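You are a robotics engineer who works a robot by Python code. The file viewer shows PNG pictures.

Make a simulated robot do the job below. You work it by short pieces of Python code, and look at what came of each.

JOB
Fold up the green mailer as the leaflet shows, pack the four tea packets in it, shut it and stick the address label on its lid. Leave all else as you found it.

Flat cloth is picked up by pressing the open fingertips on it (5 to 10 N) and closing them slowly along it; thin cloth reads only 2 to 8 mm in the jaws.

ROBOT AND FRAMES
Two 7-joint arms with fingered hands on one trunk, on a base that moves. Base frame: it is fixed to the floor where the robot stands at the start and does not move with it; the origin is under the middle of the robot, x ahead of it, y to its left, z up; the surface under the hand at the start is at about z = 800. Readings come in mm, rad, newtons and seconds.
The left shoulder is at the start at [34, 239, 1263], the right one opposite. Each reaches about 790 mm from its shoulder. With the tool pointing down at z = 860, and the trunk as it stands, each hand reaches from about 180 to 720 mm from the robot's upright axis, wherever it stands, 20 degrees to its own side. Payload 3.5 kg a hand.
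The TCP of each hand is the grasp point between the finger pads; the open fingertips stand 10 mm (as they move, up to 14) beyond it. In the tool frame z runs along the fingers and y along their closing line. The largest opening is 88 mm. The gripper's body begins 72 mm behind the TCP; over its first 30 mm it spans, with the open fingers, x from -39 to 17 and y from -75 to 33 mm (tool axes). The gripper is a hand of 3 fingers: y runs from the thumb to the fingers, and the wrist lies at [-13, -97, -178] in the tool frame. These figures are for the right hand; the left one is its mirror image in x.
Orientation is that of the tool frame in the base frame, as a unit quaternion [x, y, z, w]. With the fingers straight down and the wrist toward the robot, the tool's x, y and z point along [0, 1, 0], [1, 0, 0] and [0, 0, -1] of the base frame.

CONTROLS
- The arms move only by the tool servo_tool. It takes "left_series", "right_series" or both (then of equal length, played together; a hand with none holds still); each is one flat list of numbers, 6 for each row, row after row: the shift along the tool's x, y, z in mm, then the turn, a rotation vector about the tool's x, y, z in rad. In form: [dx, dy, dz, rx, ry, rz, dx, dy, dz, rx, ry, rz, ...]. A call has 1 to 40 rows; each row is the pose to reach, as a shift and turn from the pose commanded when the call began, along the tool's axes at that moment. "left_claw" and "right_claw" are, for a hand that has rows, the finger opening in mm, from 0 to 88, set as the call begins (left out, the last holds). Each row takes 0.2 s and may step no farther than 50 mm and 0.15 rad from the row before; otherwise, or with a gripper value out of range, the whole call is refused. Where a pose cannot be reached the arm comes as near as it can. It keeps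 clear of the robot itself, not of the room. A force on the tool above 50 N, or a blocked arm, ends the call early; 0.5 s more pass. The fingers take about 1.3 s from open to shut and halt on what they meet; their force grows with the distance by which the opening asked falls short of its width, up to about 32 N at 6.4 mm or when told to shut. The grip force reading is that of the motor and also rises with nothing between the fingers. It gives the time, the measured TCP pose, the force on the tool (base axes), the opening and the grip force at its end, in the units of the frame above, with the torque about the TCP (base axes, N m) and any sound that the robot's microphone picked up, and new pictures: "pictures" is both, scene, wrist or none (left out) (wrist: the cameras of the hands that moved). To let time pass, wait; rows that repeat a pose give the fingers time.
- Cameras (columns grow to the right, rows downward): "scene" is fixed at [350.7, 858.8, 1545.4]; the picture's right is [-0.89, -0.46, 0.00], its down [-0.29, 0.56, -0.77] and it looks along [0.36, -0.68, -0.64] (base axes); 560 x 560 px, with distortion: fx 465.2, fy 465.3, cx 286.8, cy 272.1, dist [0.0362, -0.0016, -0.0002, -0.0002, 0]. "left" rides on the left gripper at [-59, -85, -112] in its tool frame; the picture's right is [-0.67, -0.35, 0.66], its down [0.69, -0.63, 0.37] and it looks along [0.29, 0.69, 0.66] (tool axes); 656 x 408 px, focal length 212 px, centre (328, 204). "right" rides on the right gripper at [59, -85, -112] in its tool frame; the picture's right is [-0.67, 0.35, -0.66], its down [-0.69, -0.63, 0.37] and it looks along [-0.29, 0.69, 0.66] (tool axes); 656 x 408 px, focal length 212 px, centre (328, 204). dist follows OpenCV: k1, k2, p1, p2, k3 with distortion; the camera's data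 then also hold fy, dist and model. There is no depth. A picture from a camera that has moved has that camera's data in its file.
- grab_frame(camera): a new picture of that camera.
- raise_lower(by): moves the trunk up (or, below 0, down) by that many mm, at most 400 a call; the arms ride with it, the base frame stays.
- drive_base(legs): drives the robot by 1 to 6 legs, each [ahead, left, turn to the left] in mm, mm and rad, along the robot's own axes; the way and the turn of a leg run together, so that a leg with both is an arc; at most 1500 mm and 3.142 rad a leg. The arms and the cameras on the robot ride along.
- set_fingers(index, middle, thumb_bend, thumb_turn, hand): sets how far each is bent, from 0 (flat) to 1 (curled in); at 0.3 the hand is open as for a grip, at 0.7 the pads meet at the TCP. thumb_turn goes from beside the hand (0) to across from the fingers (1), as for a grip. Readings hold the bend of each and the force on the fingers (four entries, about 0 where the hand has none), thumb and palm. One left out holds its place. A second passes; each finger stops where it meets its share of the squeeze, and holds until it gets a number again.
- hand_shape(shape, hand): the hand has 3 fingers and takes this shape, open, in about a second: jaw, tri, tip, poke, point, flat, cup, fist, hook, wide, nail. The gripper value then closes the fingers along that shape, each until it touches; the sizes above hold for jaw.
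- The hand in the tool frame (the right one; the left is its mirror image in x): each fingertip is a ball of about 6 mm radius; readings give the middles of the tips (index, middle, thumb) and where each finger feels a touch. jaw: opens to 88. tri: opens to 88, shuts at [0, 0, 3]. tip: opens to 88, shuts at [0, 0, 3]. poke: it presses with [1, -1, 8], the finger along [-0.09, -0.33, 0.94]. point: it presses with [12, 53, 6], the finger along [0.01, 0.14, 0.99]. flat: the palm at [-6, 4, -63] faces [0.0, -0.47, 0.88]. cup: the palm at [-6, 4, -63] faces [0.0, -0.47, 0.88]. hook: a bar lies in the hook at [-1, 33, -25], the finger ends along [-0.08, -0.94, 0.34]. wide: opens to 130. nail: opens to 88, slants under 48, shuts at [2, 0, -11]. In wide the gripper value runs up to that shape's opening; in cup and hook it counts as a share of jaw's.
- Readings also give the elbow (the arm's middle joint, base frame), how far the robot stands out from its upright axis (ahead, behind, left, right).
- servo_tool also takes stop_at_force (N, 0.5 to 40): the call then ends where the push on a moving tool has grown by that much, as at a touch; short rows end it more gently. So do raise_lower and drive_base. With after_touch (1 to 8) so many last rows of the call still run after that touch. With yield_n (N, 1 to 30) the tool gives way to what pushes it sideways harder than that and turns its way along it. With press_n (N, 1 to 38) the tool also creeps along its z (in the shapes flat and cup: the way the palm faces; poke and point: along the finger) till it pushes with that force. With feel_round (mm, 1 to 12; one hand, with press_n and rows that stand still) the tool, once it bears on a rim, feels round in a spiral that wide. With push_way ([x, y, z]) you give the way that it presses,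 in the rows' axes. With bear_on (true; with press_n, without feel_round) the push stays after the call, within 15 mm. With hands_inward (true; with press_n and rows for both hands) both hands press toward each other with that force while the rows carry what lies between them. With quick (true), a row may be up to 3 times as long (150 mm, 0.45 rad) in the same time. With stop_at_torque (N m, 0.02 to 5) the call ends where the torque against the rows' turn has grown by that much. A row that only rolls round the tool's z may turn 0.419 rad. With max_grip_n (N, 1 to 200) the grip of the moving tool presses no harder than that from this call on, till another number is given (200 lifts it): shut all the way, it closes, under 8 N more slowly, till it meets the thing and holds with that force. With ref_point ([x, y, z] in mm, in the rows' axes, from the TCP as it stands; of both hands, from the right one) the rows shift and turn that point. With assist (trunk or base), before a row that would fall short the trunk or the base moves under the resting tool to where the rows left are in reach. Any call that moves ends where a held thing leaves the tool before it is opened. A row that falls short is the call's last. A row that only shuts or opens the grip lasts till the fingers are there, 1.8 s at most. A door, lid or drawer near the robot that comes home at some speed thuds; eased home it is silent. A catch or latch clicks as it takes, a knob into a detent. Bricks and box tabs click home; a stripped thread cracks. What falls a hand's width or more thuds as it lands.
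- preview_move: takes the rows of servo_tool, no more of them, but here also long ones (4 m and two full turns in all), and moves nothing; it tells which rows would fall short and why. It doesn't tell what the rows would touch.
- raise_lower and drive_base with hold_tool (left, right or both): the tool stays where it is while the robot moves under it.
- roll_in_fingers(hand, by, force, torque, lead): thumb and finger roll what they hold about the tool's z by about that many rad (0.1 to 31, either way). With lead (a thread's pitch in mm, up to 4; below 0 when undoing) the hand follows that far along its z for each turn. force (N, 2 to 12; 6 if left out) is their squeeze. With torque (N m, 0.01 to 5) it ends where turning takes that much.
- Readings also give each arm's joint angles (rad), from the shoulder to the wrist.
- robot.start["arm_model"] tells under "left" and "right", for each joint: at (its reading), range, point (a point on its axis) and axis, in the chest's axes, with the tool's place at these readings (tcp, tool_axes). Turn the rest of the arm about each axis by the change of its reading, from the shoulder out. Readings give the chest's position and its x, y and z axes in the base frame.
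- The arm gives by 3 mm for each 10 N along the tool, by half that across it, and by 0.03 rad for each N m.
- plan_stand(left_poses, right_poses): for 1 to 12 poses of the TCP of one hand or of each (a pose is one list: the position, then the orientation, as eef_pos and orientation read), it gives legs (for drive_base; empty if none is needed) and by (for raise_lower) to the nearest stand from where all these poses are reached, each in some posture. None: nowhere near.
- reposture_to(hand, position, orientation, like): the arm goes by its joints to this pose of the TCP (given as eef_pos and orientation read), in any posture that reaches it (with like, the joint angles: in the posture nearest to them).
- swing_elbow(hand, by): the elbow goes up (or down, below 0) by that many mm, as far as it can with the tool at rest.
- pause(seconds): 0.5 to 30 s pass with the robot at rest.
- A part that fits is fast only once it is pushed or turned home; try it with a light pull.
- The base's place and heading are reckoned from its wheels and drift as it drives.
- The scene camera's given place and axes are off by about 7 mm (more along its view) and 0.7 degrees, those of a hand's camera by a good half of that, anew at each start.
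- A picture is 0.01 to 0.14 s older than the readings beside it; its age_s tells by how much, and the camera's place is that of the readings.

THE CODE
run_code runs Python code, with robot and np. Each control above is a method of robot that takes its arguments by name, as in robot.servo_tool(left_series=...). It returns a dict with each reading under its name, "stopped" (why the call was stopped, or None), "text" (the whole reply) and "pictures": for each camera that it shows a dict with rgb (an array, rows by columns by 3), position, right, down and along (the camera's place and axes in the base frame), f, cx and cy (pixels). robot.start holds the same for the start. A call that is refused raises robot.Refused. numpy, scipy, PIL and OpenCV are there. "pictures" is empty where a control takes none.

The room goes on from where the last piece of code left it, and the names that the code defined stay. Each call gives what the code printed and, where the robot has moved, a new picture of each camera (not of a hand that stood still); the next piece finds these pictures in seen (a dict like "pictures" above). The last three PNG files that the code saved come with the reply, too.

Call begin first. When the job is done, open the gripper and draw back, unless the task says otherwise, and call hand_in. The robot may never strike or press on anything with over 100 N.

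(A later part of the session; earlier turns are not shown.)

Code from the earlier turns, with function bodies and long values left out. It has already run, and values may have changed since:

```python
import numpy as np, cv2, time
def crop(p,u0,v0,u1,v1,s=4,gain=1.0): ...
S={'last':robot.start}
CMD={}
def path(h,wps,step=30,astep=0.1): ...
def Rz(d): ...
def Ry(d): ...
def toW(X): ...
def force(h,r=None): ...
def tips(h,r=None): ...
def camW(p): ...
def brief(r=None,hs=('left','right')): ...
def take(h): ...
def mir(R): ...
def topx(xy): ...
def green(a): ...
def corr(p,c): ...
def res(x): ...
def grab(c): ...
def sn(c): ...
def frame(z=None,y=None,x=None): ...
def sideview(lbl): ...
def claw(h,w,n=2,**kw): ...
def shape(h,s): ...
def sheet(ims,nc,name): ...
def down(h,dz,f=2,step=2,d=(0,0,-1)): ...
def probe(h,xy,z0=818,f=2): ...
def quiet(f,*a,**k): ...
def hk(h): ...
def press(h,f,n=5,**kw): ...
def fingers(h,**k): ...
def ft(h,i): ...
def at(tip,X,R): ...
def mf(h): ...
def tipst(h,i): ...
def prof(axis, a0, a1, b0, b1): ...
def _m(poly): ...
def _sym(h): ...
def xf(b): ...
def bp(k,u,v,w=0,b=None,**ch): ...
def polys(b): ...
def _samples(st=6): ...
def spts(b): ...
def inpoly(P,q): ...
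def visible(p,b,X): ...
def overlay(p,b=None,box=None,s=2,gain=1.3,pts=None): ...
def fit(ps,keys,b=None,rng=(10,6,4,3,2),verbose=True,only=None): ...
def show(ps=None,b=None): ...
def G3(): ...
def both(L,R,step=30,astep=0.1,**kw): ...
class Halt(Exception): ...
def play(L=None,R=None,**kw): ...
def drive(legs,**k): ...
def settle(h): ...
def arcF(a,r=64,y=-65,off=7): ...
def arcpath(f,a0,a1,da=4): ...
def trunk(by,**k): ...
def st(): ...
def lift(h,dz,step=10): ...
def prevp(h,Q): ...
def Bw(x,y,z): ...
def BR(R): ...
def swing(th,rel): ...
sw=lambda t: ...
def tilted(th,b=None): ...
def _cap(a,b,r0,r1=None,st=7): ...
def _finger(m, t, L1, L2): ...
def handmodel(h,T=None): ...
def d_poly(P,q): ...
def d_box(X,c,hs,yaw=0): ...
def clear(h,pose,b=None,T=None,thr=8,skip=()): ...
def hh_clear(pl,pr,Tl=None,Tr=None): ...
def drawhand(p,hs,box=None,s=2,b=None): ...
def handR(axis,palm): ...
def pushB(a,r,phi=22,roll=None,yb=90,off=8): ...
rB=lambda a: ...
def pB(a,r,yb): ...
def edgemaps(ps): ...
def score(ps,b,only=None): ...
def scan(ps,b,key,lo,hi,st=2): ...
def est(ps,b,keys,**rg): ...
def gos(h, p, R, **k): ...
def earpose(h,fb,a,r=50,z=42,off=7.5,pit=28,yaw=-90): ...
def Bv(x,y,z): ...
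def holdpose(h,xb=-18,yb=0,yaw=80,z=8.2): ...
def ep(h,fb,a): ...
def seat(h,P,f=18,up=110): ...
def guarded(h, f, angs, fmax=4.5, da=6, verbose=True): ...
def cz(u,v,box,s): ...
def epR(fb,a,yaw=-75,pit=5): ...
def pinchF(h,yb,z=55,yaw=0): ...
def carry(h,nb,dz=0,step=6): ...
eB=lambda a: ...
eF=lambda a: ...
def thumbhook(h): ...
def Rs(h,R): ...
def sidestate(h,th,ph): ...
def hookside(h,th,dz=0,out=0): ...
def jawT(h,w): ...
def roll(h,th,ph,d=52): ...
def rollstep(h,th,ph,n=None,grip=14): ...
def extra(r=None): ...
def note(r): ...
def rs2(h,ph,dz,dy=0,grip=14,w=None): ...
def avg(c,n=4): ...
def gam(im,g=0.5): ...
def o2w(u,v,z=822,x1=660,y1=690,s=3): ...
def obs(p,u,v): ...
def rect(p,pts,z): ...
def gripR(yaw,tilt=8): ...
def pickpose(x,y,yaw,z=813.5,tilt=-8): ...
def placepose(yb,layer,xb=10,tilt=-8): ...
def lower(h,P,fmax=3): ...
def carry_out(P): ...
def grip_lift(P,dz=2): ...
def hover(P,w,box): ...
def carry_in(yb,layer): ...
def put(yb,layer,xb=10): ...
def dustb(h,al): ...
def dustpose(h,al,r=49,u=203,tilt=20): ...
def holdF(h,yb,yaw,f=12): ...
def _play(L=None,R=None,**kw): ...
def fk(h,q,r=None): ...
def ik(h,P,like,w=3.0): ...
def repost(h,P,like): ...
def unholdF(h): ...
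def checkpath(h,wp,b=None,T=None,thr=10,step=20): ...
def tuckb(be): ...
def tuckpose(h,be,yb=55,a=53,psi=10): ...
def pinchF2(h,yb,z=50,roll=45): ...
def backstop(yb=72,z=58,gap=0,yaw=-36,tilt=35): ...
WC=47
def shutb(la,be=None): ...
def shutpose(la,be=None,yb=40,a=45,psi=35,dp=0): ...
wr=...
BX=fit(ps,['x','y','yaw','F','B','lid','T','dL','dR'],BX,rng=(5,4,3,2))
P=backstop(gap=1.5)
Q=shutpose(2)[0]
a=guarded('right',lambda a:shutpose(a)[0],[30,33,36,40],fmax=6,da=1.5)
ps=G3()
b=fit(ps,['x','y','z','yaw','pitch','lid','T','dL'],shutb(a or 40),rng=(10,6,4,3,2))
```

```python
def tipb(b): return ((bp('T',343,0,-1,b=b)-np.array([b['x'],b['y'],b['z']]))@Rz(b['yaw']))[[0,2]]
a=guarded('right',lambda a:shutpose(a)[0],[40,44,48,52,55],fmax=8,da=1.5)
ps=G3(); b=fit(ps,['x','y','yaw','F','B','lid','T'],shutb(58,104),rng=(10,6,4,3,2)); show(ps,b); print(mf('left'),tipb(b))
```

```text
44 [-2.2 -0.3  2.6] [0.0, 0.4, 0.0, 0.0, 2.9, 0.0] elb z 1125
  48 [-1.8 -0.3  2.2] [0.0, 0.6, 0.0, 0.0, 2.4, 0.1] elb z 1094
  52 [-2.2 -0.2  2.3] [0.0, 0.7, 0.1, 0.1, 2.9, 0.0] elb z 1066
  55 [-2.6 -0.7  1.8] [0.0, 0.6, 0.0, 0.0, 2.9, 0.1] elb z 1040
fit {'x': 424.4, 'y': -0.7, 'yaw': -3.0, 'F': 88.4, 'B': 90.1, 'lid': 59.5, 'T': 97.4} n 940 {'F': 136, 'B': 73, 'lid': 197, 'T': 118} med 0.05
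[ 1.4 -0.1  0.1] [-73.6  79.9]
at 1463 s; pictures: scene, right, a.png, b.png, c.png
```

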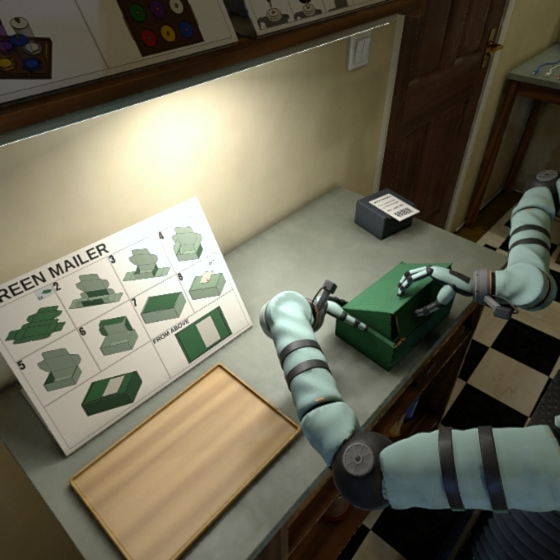

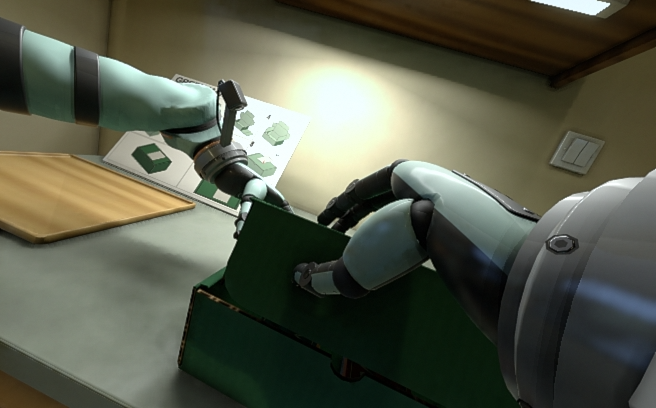

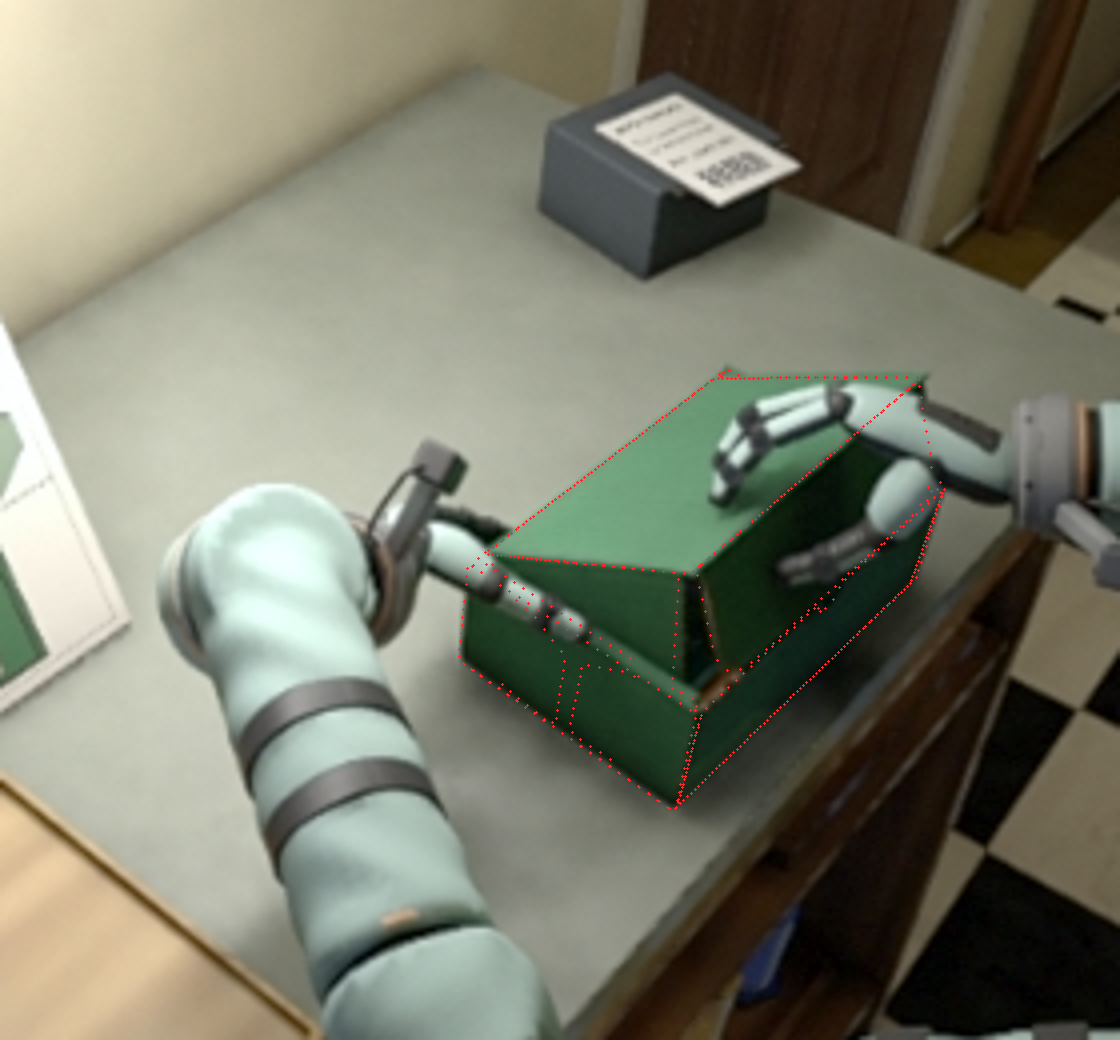

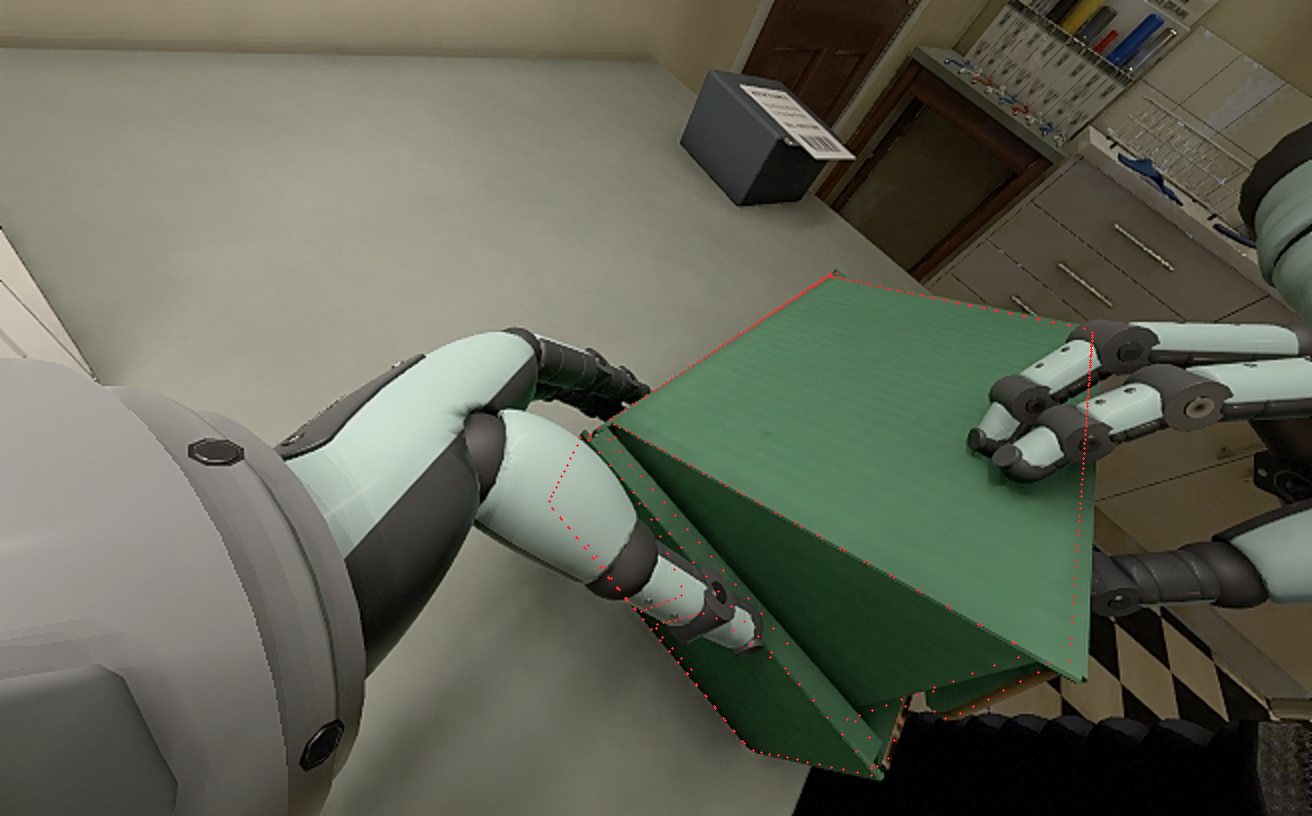

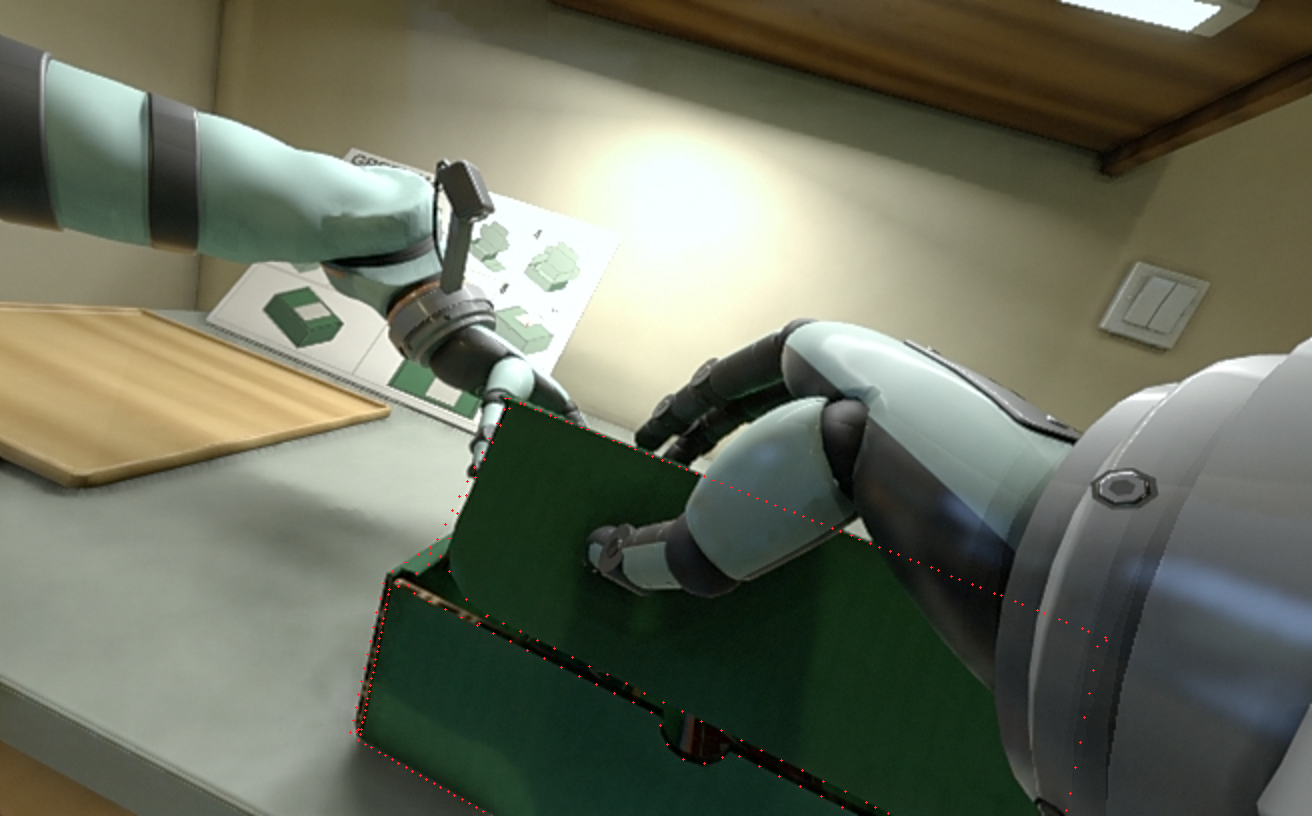

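```python
p,R=CMD['right']
play(R=path('right',[(p+Bv(6.5,0,1.5),R)],1.5)); print(mf('right'),S['last']['right_finger forces'],mf('left'))
ps=G3(); b=fit(ps,['x','y','yaw','F','B','lid','T'],dict(b,T=103,lid=58.5),rng=(6,4,3,2)); show(ps,b); print(tipb(b),(bp('F',-142.2,0,1,b=b)-np.array([b['x'],b['y'],b['z']]))@Rz(b['yaw']))
crop(ps[1],380,260,560,400,6,1.8).save('b.png')
```

```text
stopped: stopped in row 5 (right hand): the held thing left the tool; the commanded pose is now the measured one
t 1466.9 stop=stopped in row 5 (right hand): the held thing left the tool; the commanded pose is now the measured one
  left p=[466.7  96.4 873.8] F=[ 2.5 -0.3  0.4] w=80.1 g=0.0 ff=[0.4 2.  0.1 0.  0.  0.1]
  right p=[385.9  42.3 930.7] F=[-2.5  0.5  1.3] w=48.2 g=0.0 ff=[0.  0.  0.  0.1 2.3 0. ]
  stopped in row 5 (right hand): the held thing left the tool; the commanded pose is now the measured one
Traceback (most recent call last):
  File "code156", line 2, in <module>
    play(R=path('right',[(p+Bv(6.5,0,1.5),R)],1.5)); print(mf('right'),S['last']['right_finger forces'],mf('left'))
    ~~~~^^^^^^^^^^^^^^^^^^^^^^^^^^^^^^^^^^^^^^^^^^^
  File "code30", line 6, in play
    if r['stopped'] and 'stop_at_force' not in kw and 'stop_at_torque' not in kw: brief(); raise Halt(r['stopped'])
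                                                                                           ^^^^^^^^^^^^^^^^^^^^^^^^
Halt: stopped in row 5 (right hand): the held thing left the tool; the commanded pose is now the measured one
at 1467 s; pictures: scene, right
```

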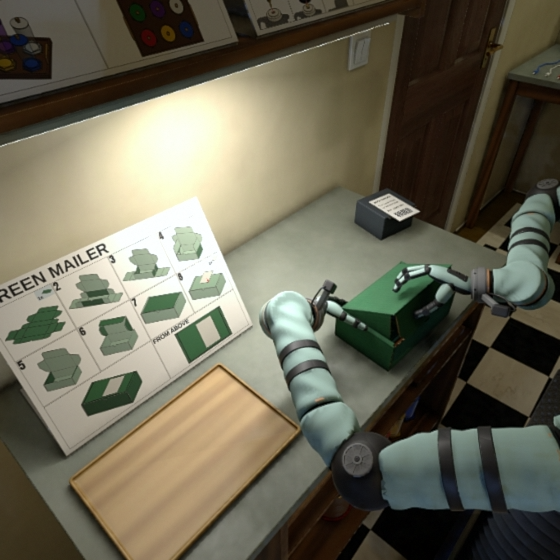

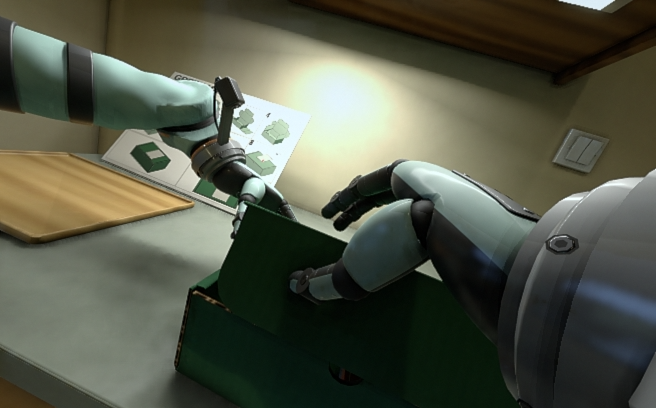

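```python
print(mf('right'),S['last']['right_finger forces'],S['last']['right_fingertips'],mf('left'))
def state(b,save=True):
    ps=G3(); b=fit(ps,['x','y','yaw','F','B','lid','T'],b,rng=(6,4,3,2))
    if save: show(ps,b); crop(ps[1],380,260,560,400,6,1.8).save('b.png')
    print('tip',tipb(b),'wall top inner',((bp('F',-142.2,0,1,b=b)-np.array([b['x'],b['y'],b['z']]))@Rz(b['yaw']))[[0,2]])
    Tt=xf(b); t=tips('right'); print('thumb on T',(t[2]-Tt['T'][1])@Tt['T'][0]-[276.3,0,0],'fingers on lid',(t[:2]-Tt['lid'][1])@Tt['lid'][0]-[276.3,0,0])
    return b
b=state(dict(b,T=100,lid=59))
```

```text
[-3.   0.5  1.4] [0.0, 0.1, 0.1, 0.1, 3.4, 0.0] [[5.2, 30.8, 4.6], [-10.2, 29.7, 3.5], [0.7, -29.6, 1.9]] [ 2.6 -0.1  0.1]
fit {'x': 425.9, 'y': -1.9, 'yaw': -2.4, 'F': 88.4, 'B': 89.9, 'lid': 60.9, 'T': 97.0} n 900 {'F': 116, 'B': 73, 'lid': 183, 'T': 115} med 0.06
tip [-73.8  77.1] wall top inner [-70.2  73. ]
thumb on T [32.5 44.2 -7.1] fingers on lid [[-24.6  49.5 -21.2]
 [-31.   36.2 -16.5]]
at 1470 s; pictures: scene, a.png, c.png, b.png
```

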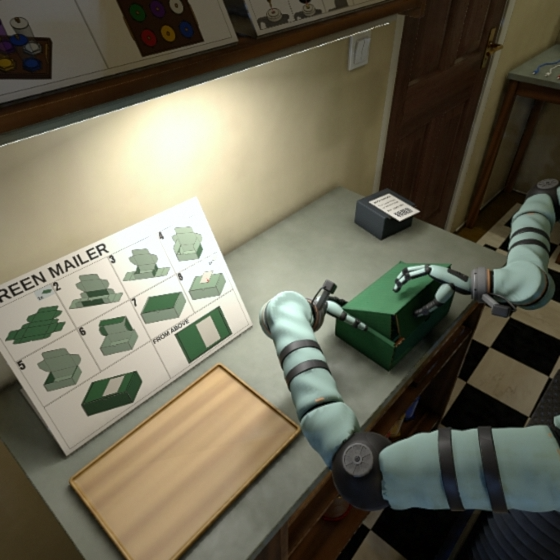

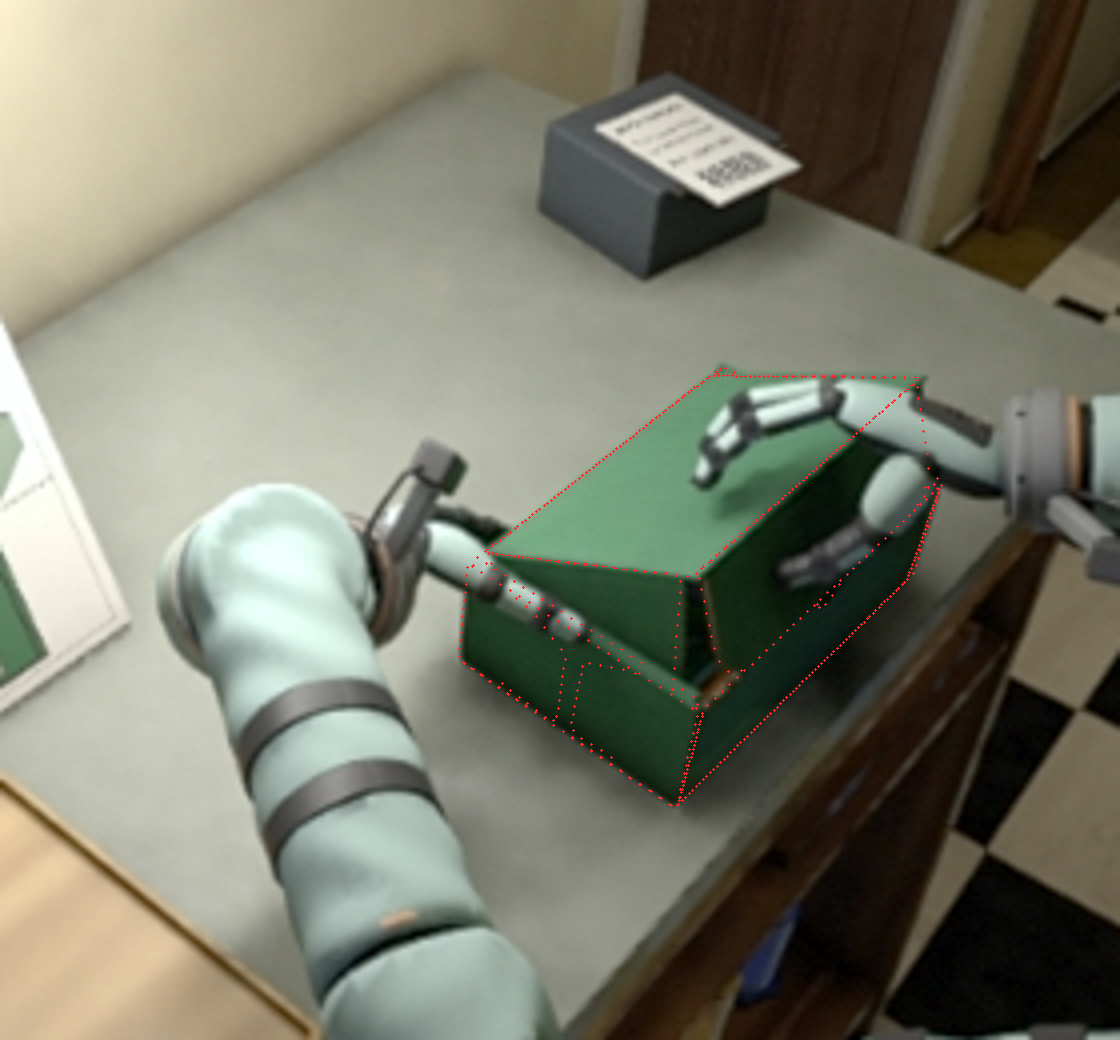

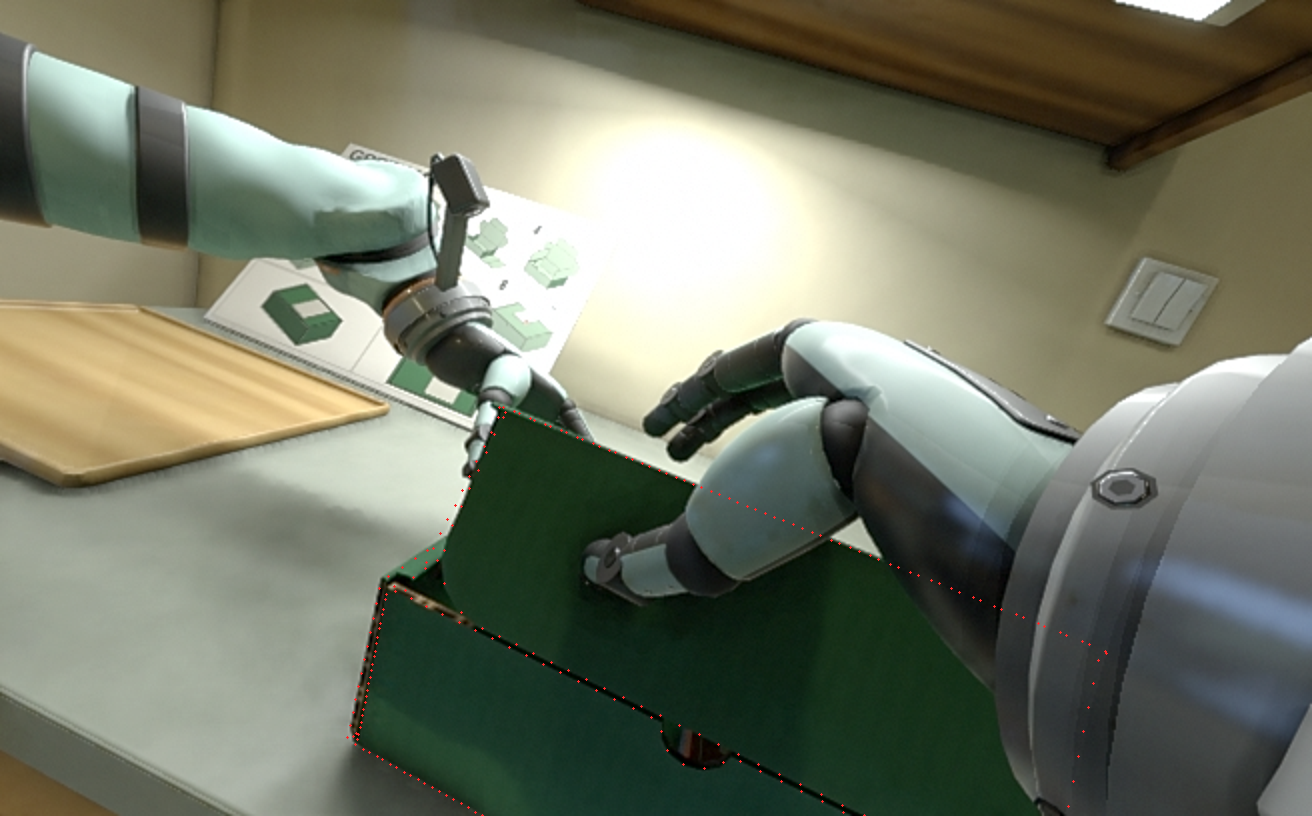

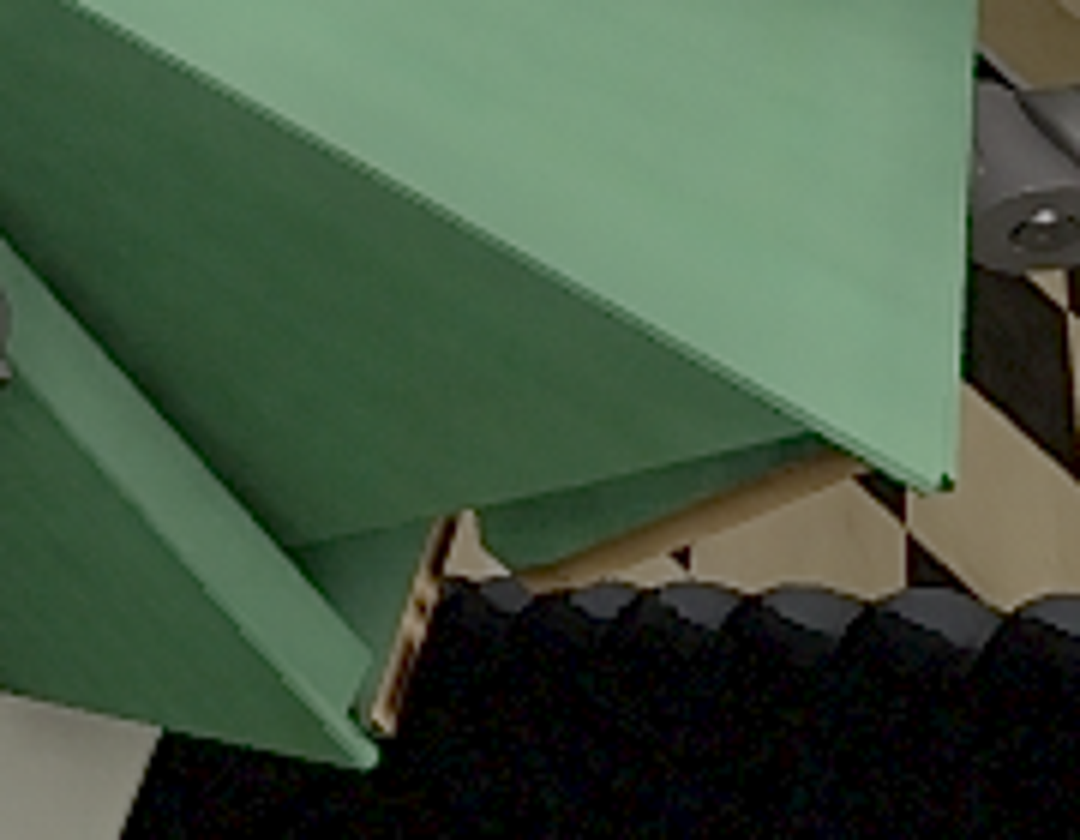

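```python
def nudge(h,d,step=1.5):
    p,R=CMD[h]; tgt=p+Bv(*d)
    for i in range(3):
        r=_play(**{hk(h):path(h,[(tgt,R)],step)})
        if not r['stopped']: break
        if 'held thing' not in r['stopped']: raise Halt(r['stopped'])
    print(mf(h),S['last'][h+'_finger forces'],S['last'][h+'_gripper_width'],'| other',force('left' if h=='right' else 'right'))
nudge('right',(6,0,2))
b=state(dict(b,T=102,lid=59.5))
```

```text
[-3.5  0.2  1.7] [0.0, 0.0, 0.0, 0.0, 4.1, 0.1] 46.9 | other [2.8 1.3 0.3]
fit {'x': 426.8, 'y': -2.0, 'yaw': -2.0, 'F': 88.4, 'B': 89.9, 'lid': 59.3, 'T': 101.8} n 911 {'F': 134, 'B': 73, 'lid': 183, 'T': 111} med 0.05
tip [-68.5  78.8] wall top inner [-70.3  73. ]
thumb on T [32.3 44.4 -5.3] fingers on lid [[-28.6  49.8 -22.1]
 [-35.1  36.5 -17.5]]
at 1474 s; pictures: scene, right, a.png, c.png, b.png
```

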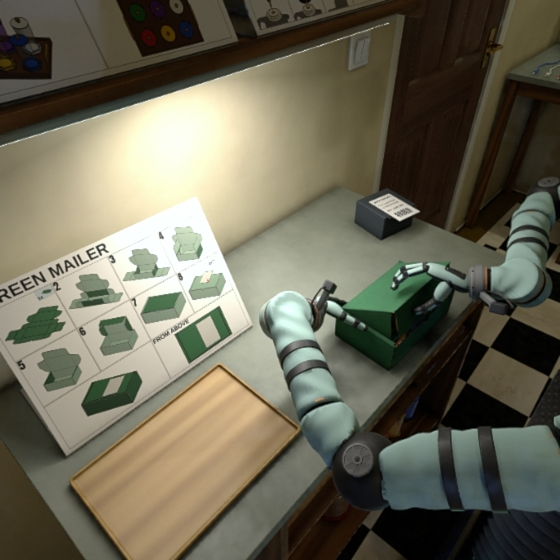

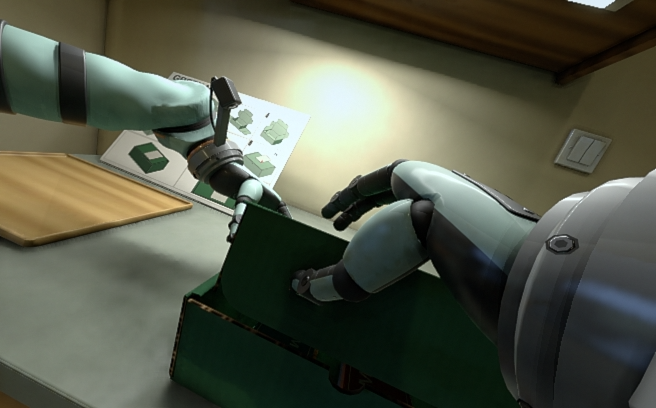

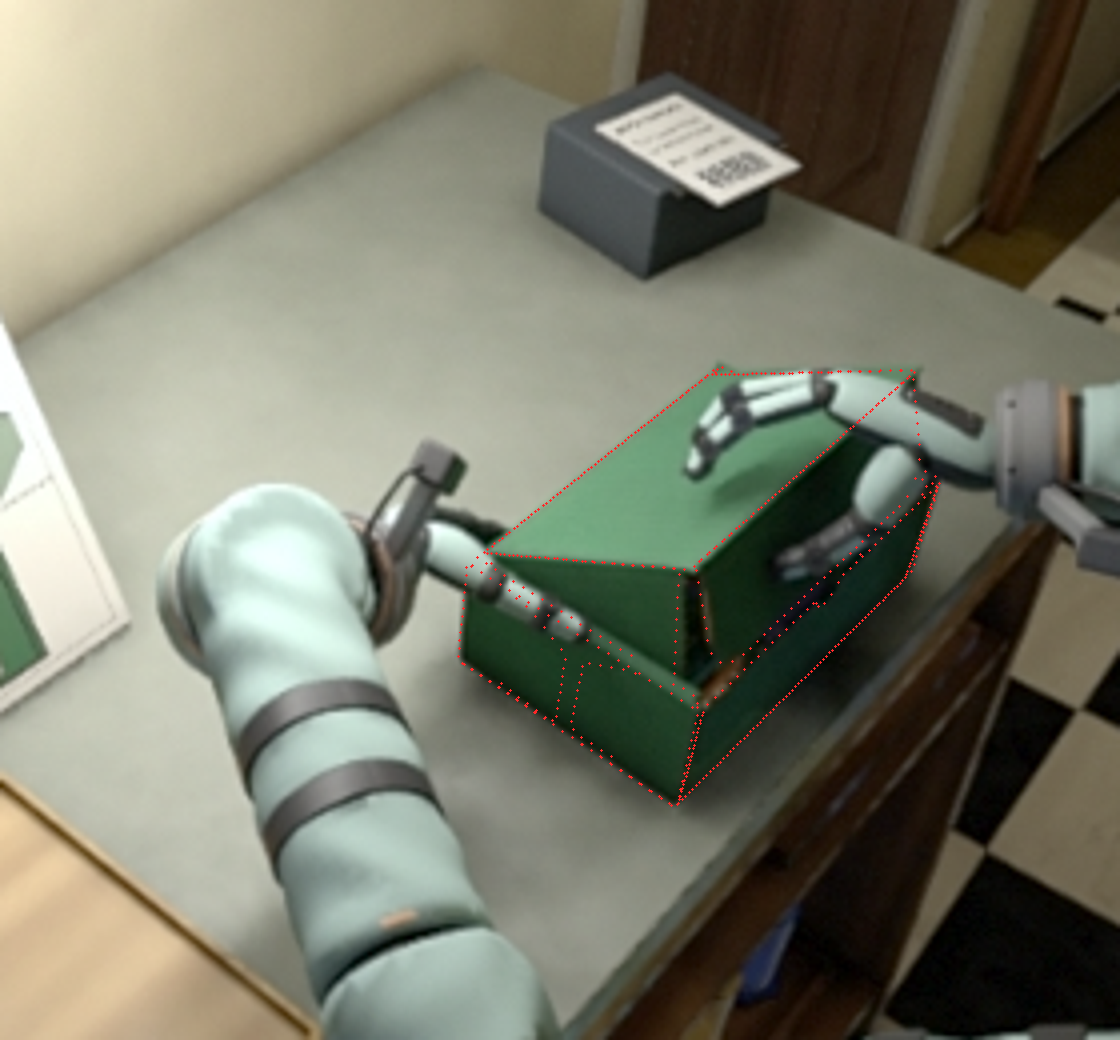

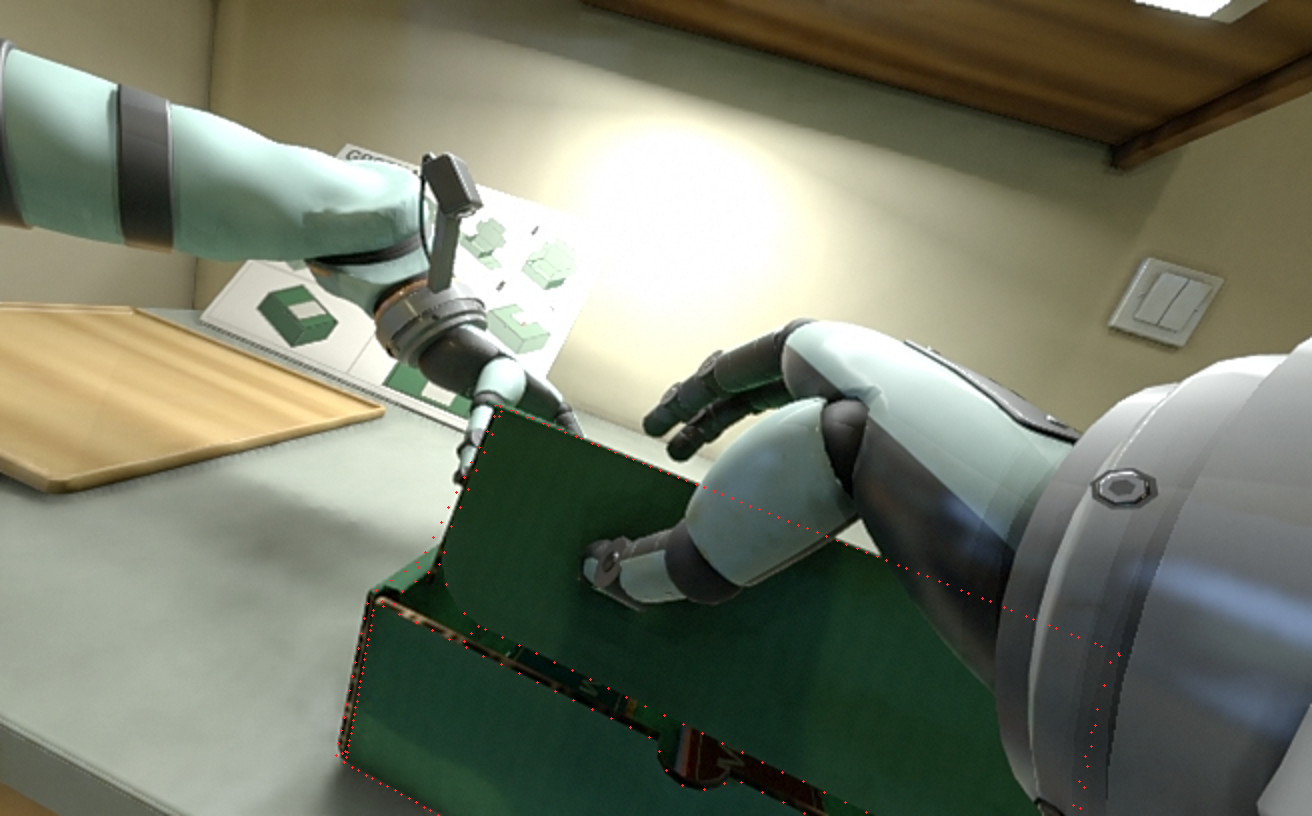

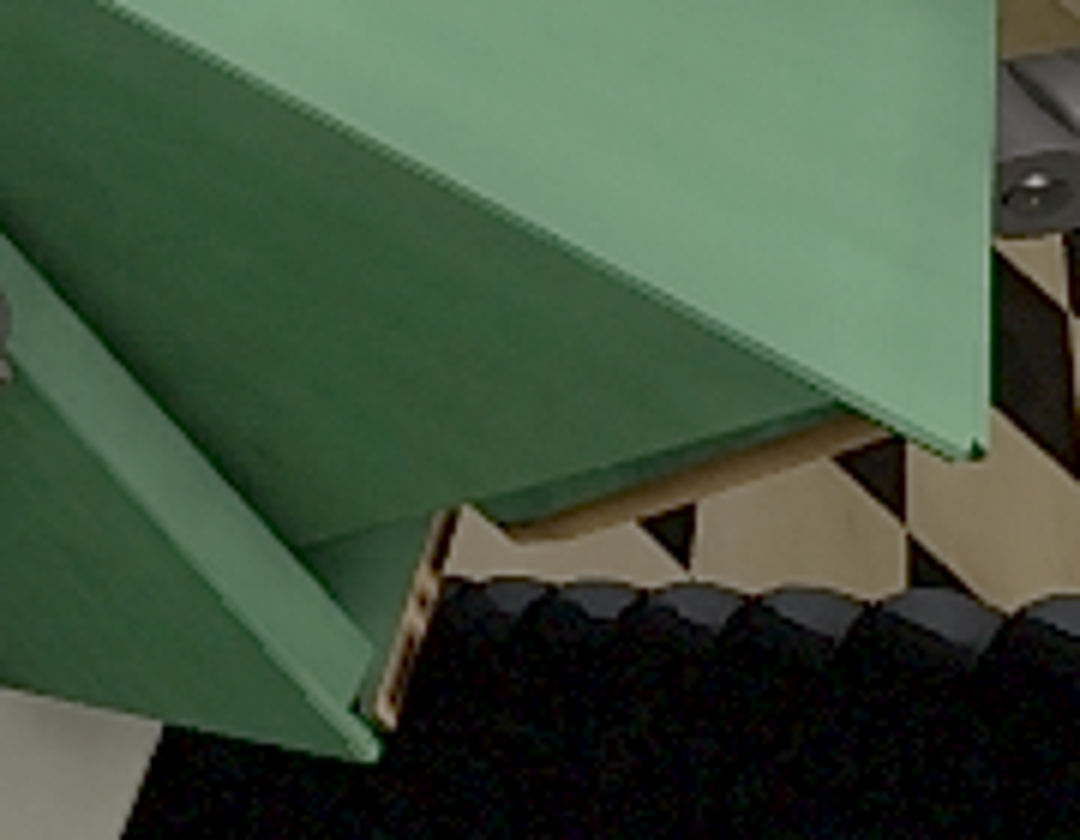

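```python
def mv(h,Q,step=1.5,astep=0.03):
    for i in range(4):
        r=_play(**{hk(h):path(h,[Q],step,astep)})
        if not r['stopped']: break
        if 'held thing' not in r['stopped']: raise Halt(r['stopped'])
    F=mf(h); print(F,S['last'][h+'_finger forces'],S['last'][h+'_gripper_width'],'| other',force('left' if h=='right' else 'right')); return F
def pivot(h,tipT,deg,d=(0,0,0)):
    p,R=CMD[h]; X=p+R@tipT; Rn=Rz(BX['yaw'])@Ry(deg)@Rz(-BX['yaw'])@R; return (X+Bv(*d)-Rn@tipT,Rn)
TT=np.array(S['last']['right_fingertips'])
mv('right',pivot('right',TT[2],8,(1.2,0,0)))
mv('right',pivot('right',TT[2],-2,(-1.2,0,-5)))
mv('right',pivot('right',TT[2],-2,(-1.1,0,-5)))
b=state(dict(b,T=103,lid=63.5))
```

```text
[-4.3 -0.7  1.6] [0.1, 0.0, 0.0, 0.0, 4.8, 0.0] 47.3 | other [ 6.2  0.  -0.8]
[-4.8 -1.1  2.6] [0.1, 0.1, 0.1, 0.1, 4.7, 0.0] 47.3 | other [ 5.9  0.6 -1.2]
[-4.2 -1.3  2.2] [0.0, 0.0, 0.0, 0.0, 4.4, 0.0] 47.4 | other [ 5.3 -0.  -0.6]
fit {'x': 423.8, 'y': -0.2, 'yaw': -0.1, 'F': 89.2, 'B': 89.8, 'lid': 62.4, 'T': 103.1} n 930 {'F': 138, 'B': 73, 'lid': 187, 'T': 111} med 0.13
tip [-67.1  71.5] wall top inner [-69.2  73. ]
thumb on T [33.3 43.3 -0.8] fingers on lid [[-39.7  46.2 -18.6]
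 [-45.3  32.9 -13. ]]
at 1480 s; pictures: scene, right, left, a.png, c.png, b.png
```

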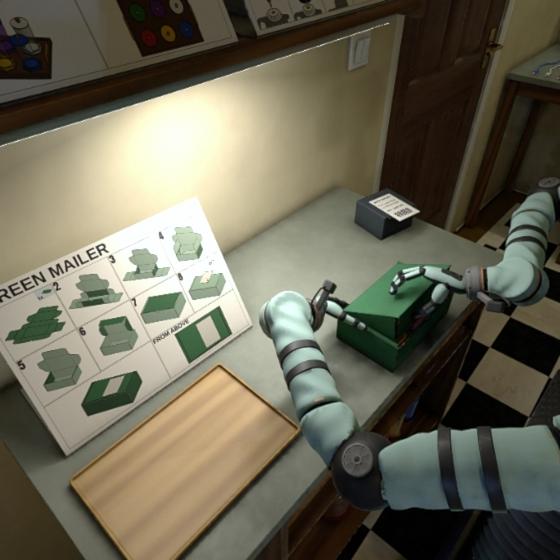

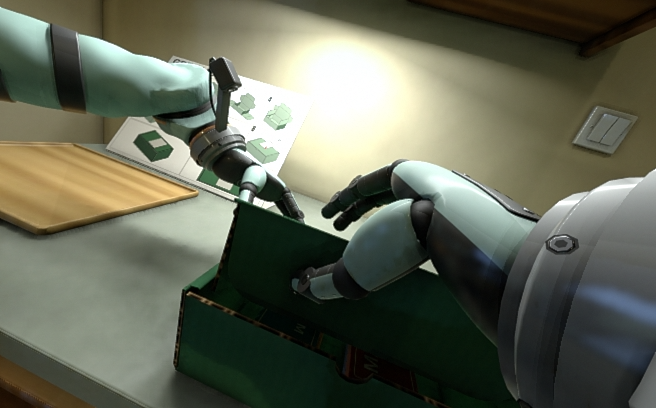

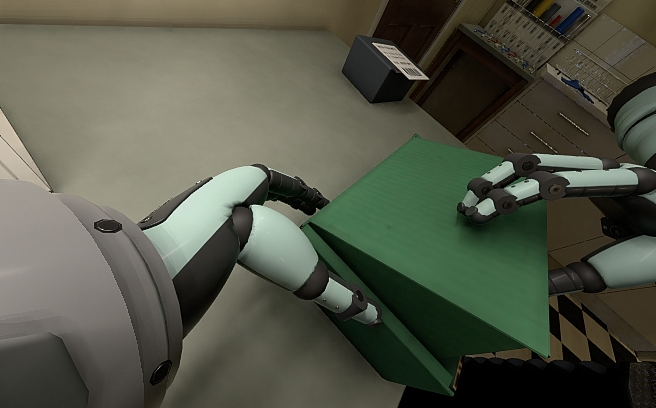

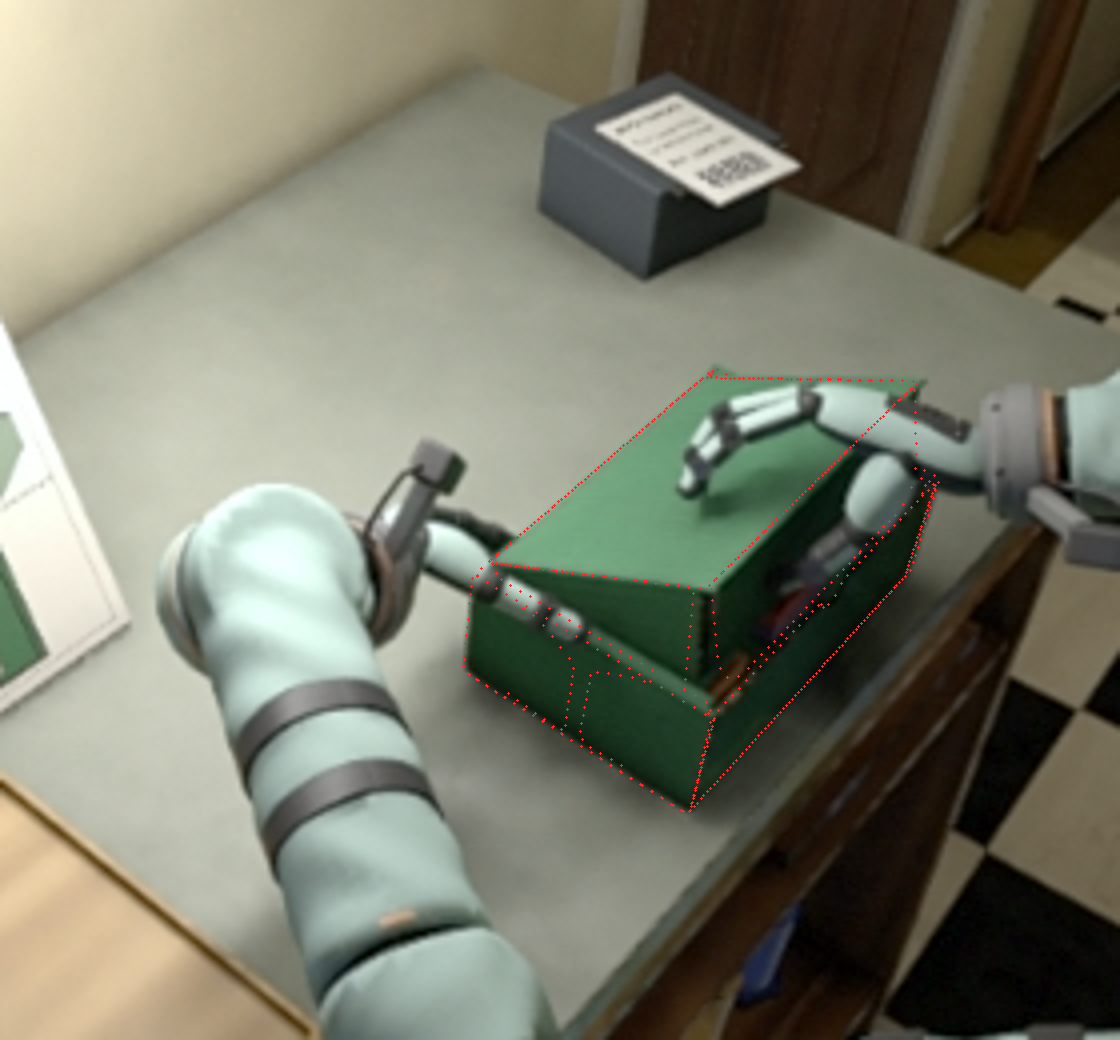

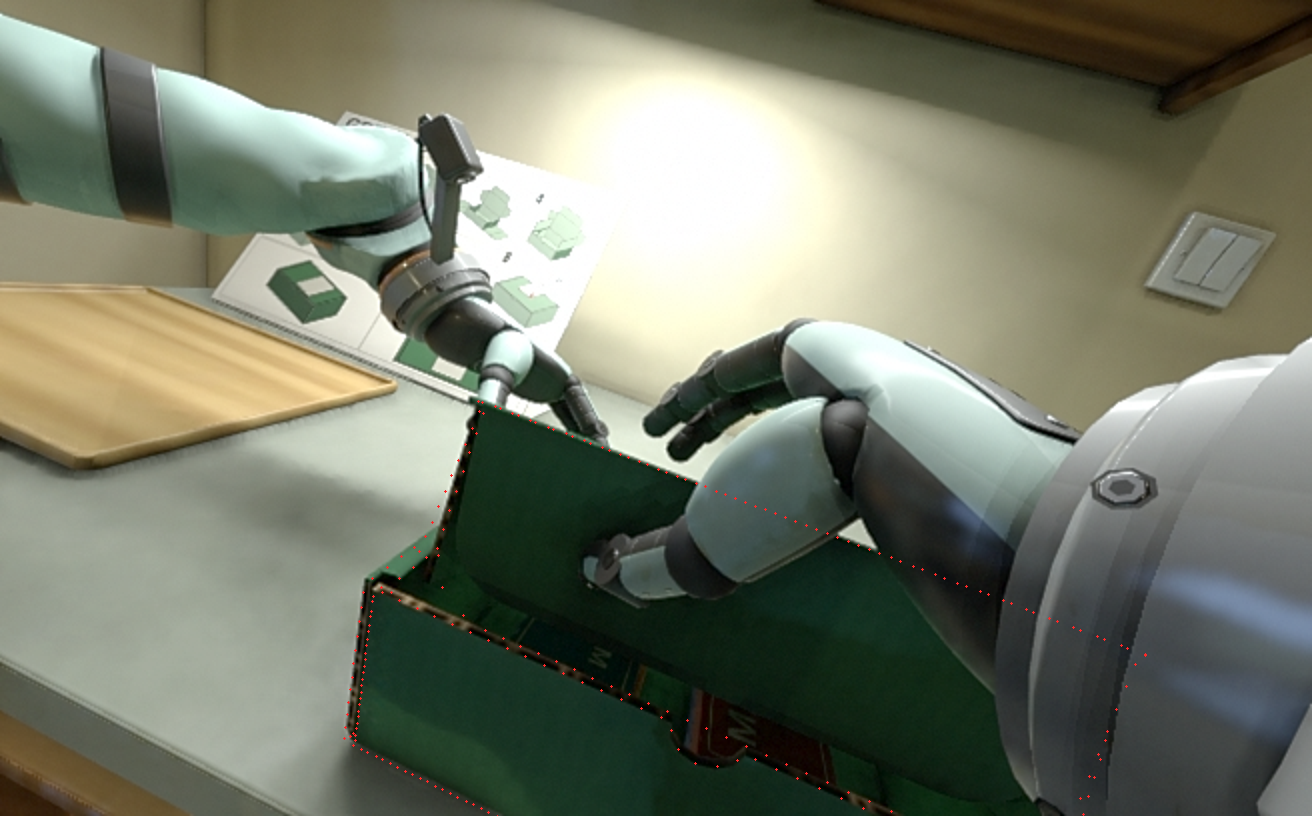

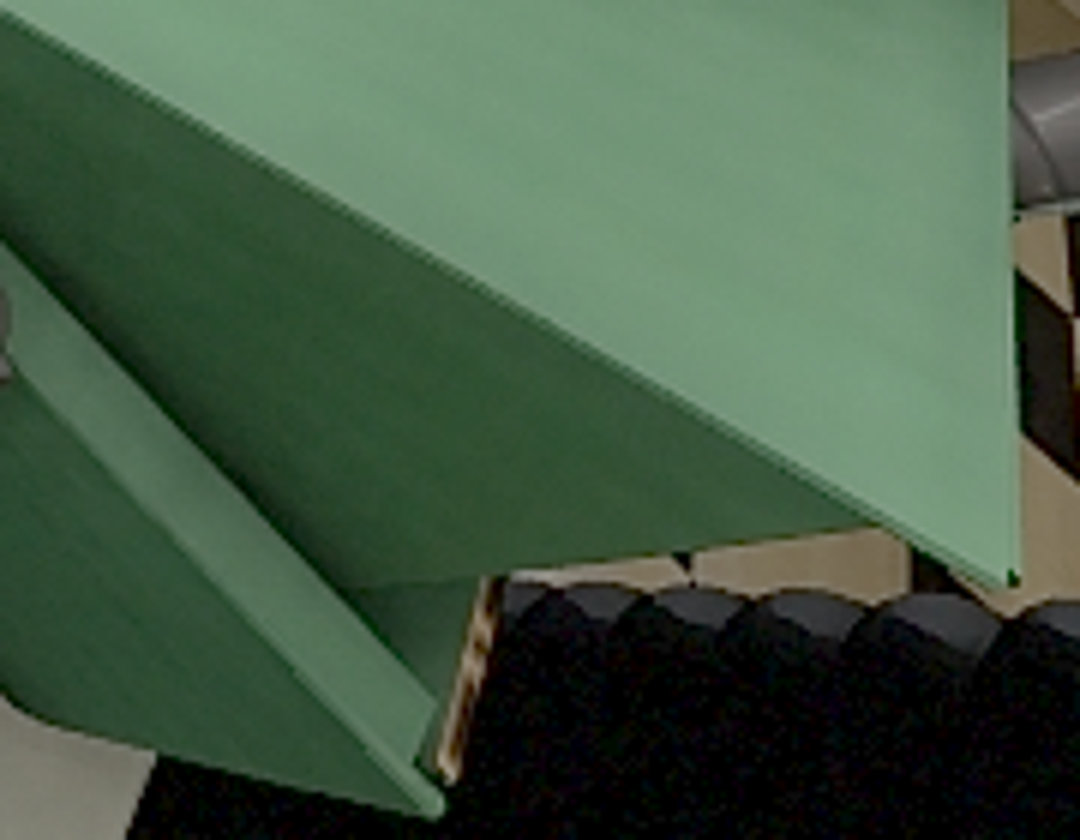

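```python
brief(); print(CMD['left'][0],toW(S['last']['chest position']))
ps=G3(); b=est(ps,dict(b,T=114),['x','y','yaw','F','B','lid','T'],T=(106,126)); b=state(b)
```

```text
t 1479.4 stop=None
  left p=[467.3  97.6 873.2] F=[ 5.3 -0.  -0.6] w=79.2 g=0.0 ff=[5.1 0.1 0.1 0.  0.1 0. ]
  right p=[390.9  40.3 921.1] F=[-4.5 -0.4  1.8] w=47.4 g=0.1 ff=[0.  0.  0.  0.  4.4 0. ]
[467.9  98.8 873.2] [ -45.4    0.7 1092.5]
fit {'x': 423.4, 'y': -0.2, 'yaw': 0.4, 'F': 89.3, 'B': 90.7, 'lid': 61.0, 'T': 116.1} n 964 {'F': 140, 'B': 72, 'lid': 204, 'T': 124} med 0.46
fit {'x': 423.2, 'y': -0.2, 'yaw': 0.4, 'F': 89.5, 'B': 90.5, 'lid': 61.0, 'T': 116.4} n 971 {'F': 139, 'B': 72, 'lid': 206, 'T': 126} med 0.45
tip [-52.8  70.4] wall top inner [-68.9  73. ]
thumb on T [33.6 43.8 -6.8] fingers on lid [[-41.3  46.2 -18.5]
 [-46.8  32.9 -12.9]]
at 1483 s; pictures: a.png, c.png, b.png
```

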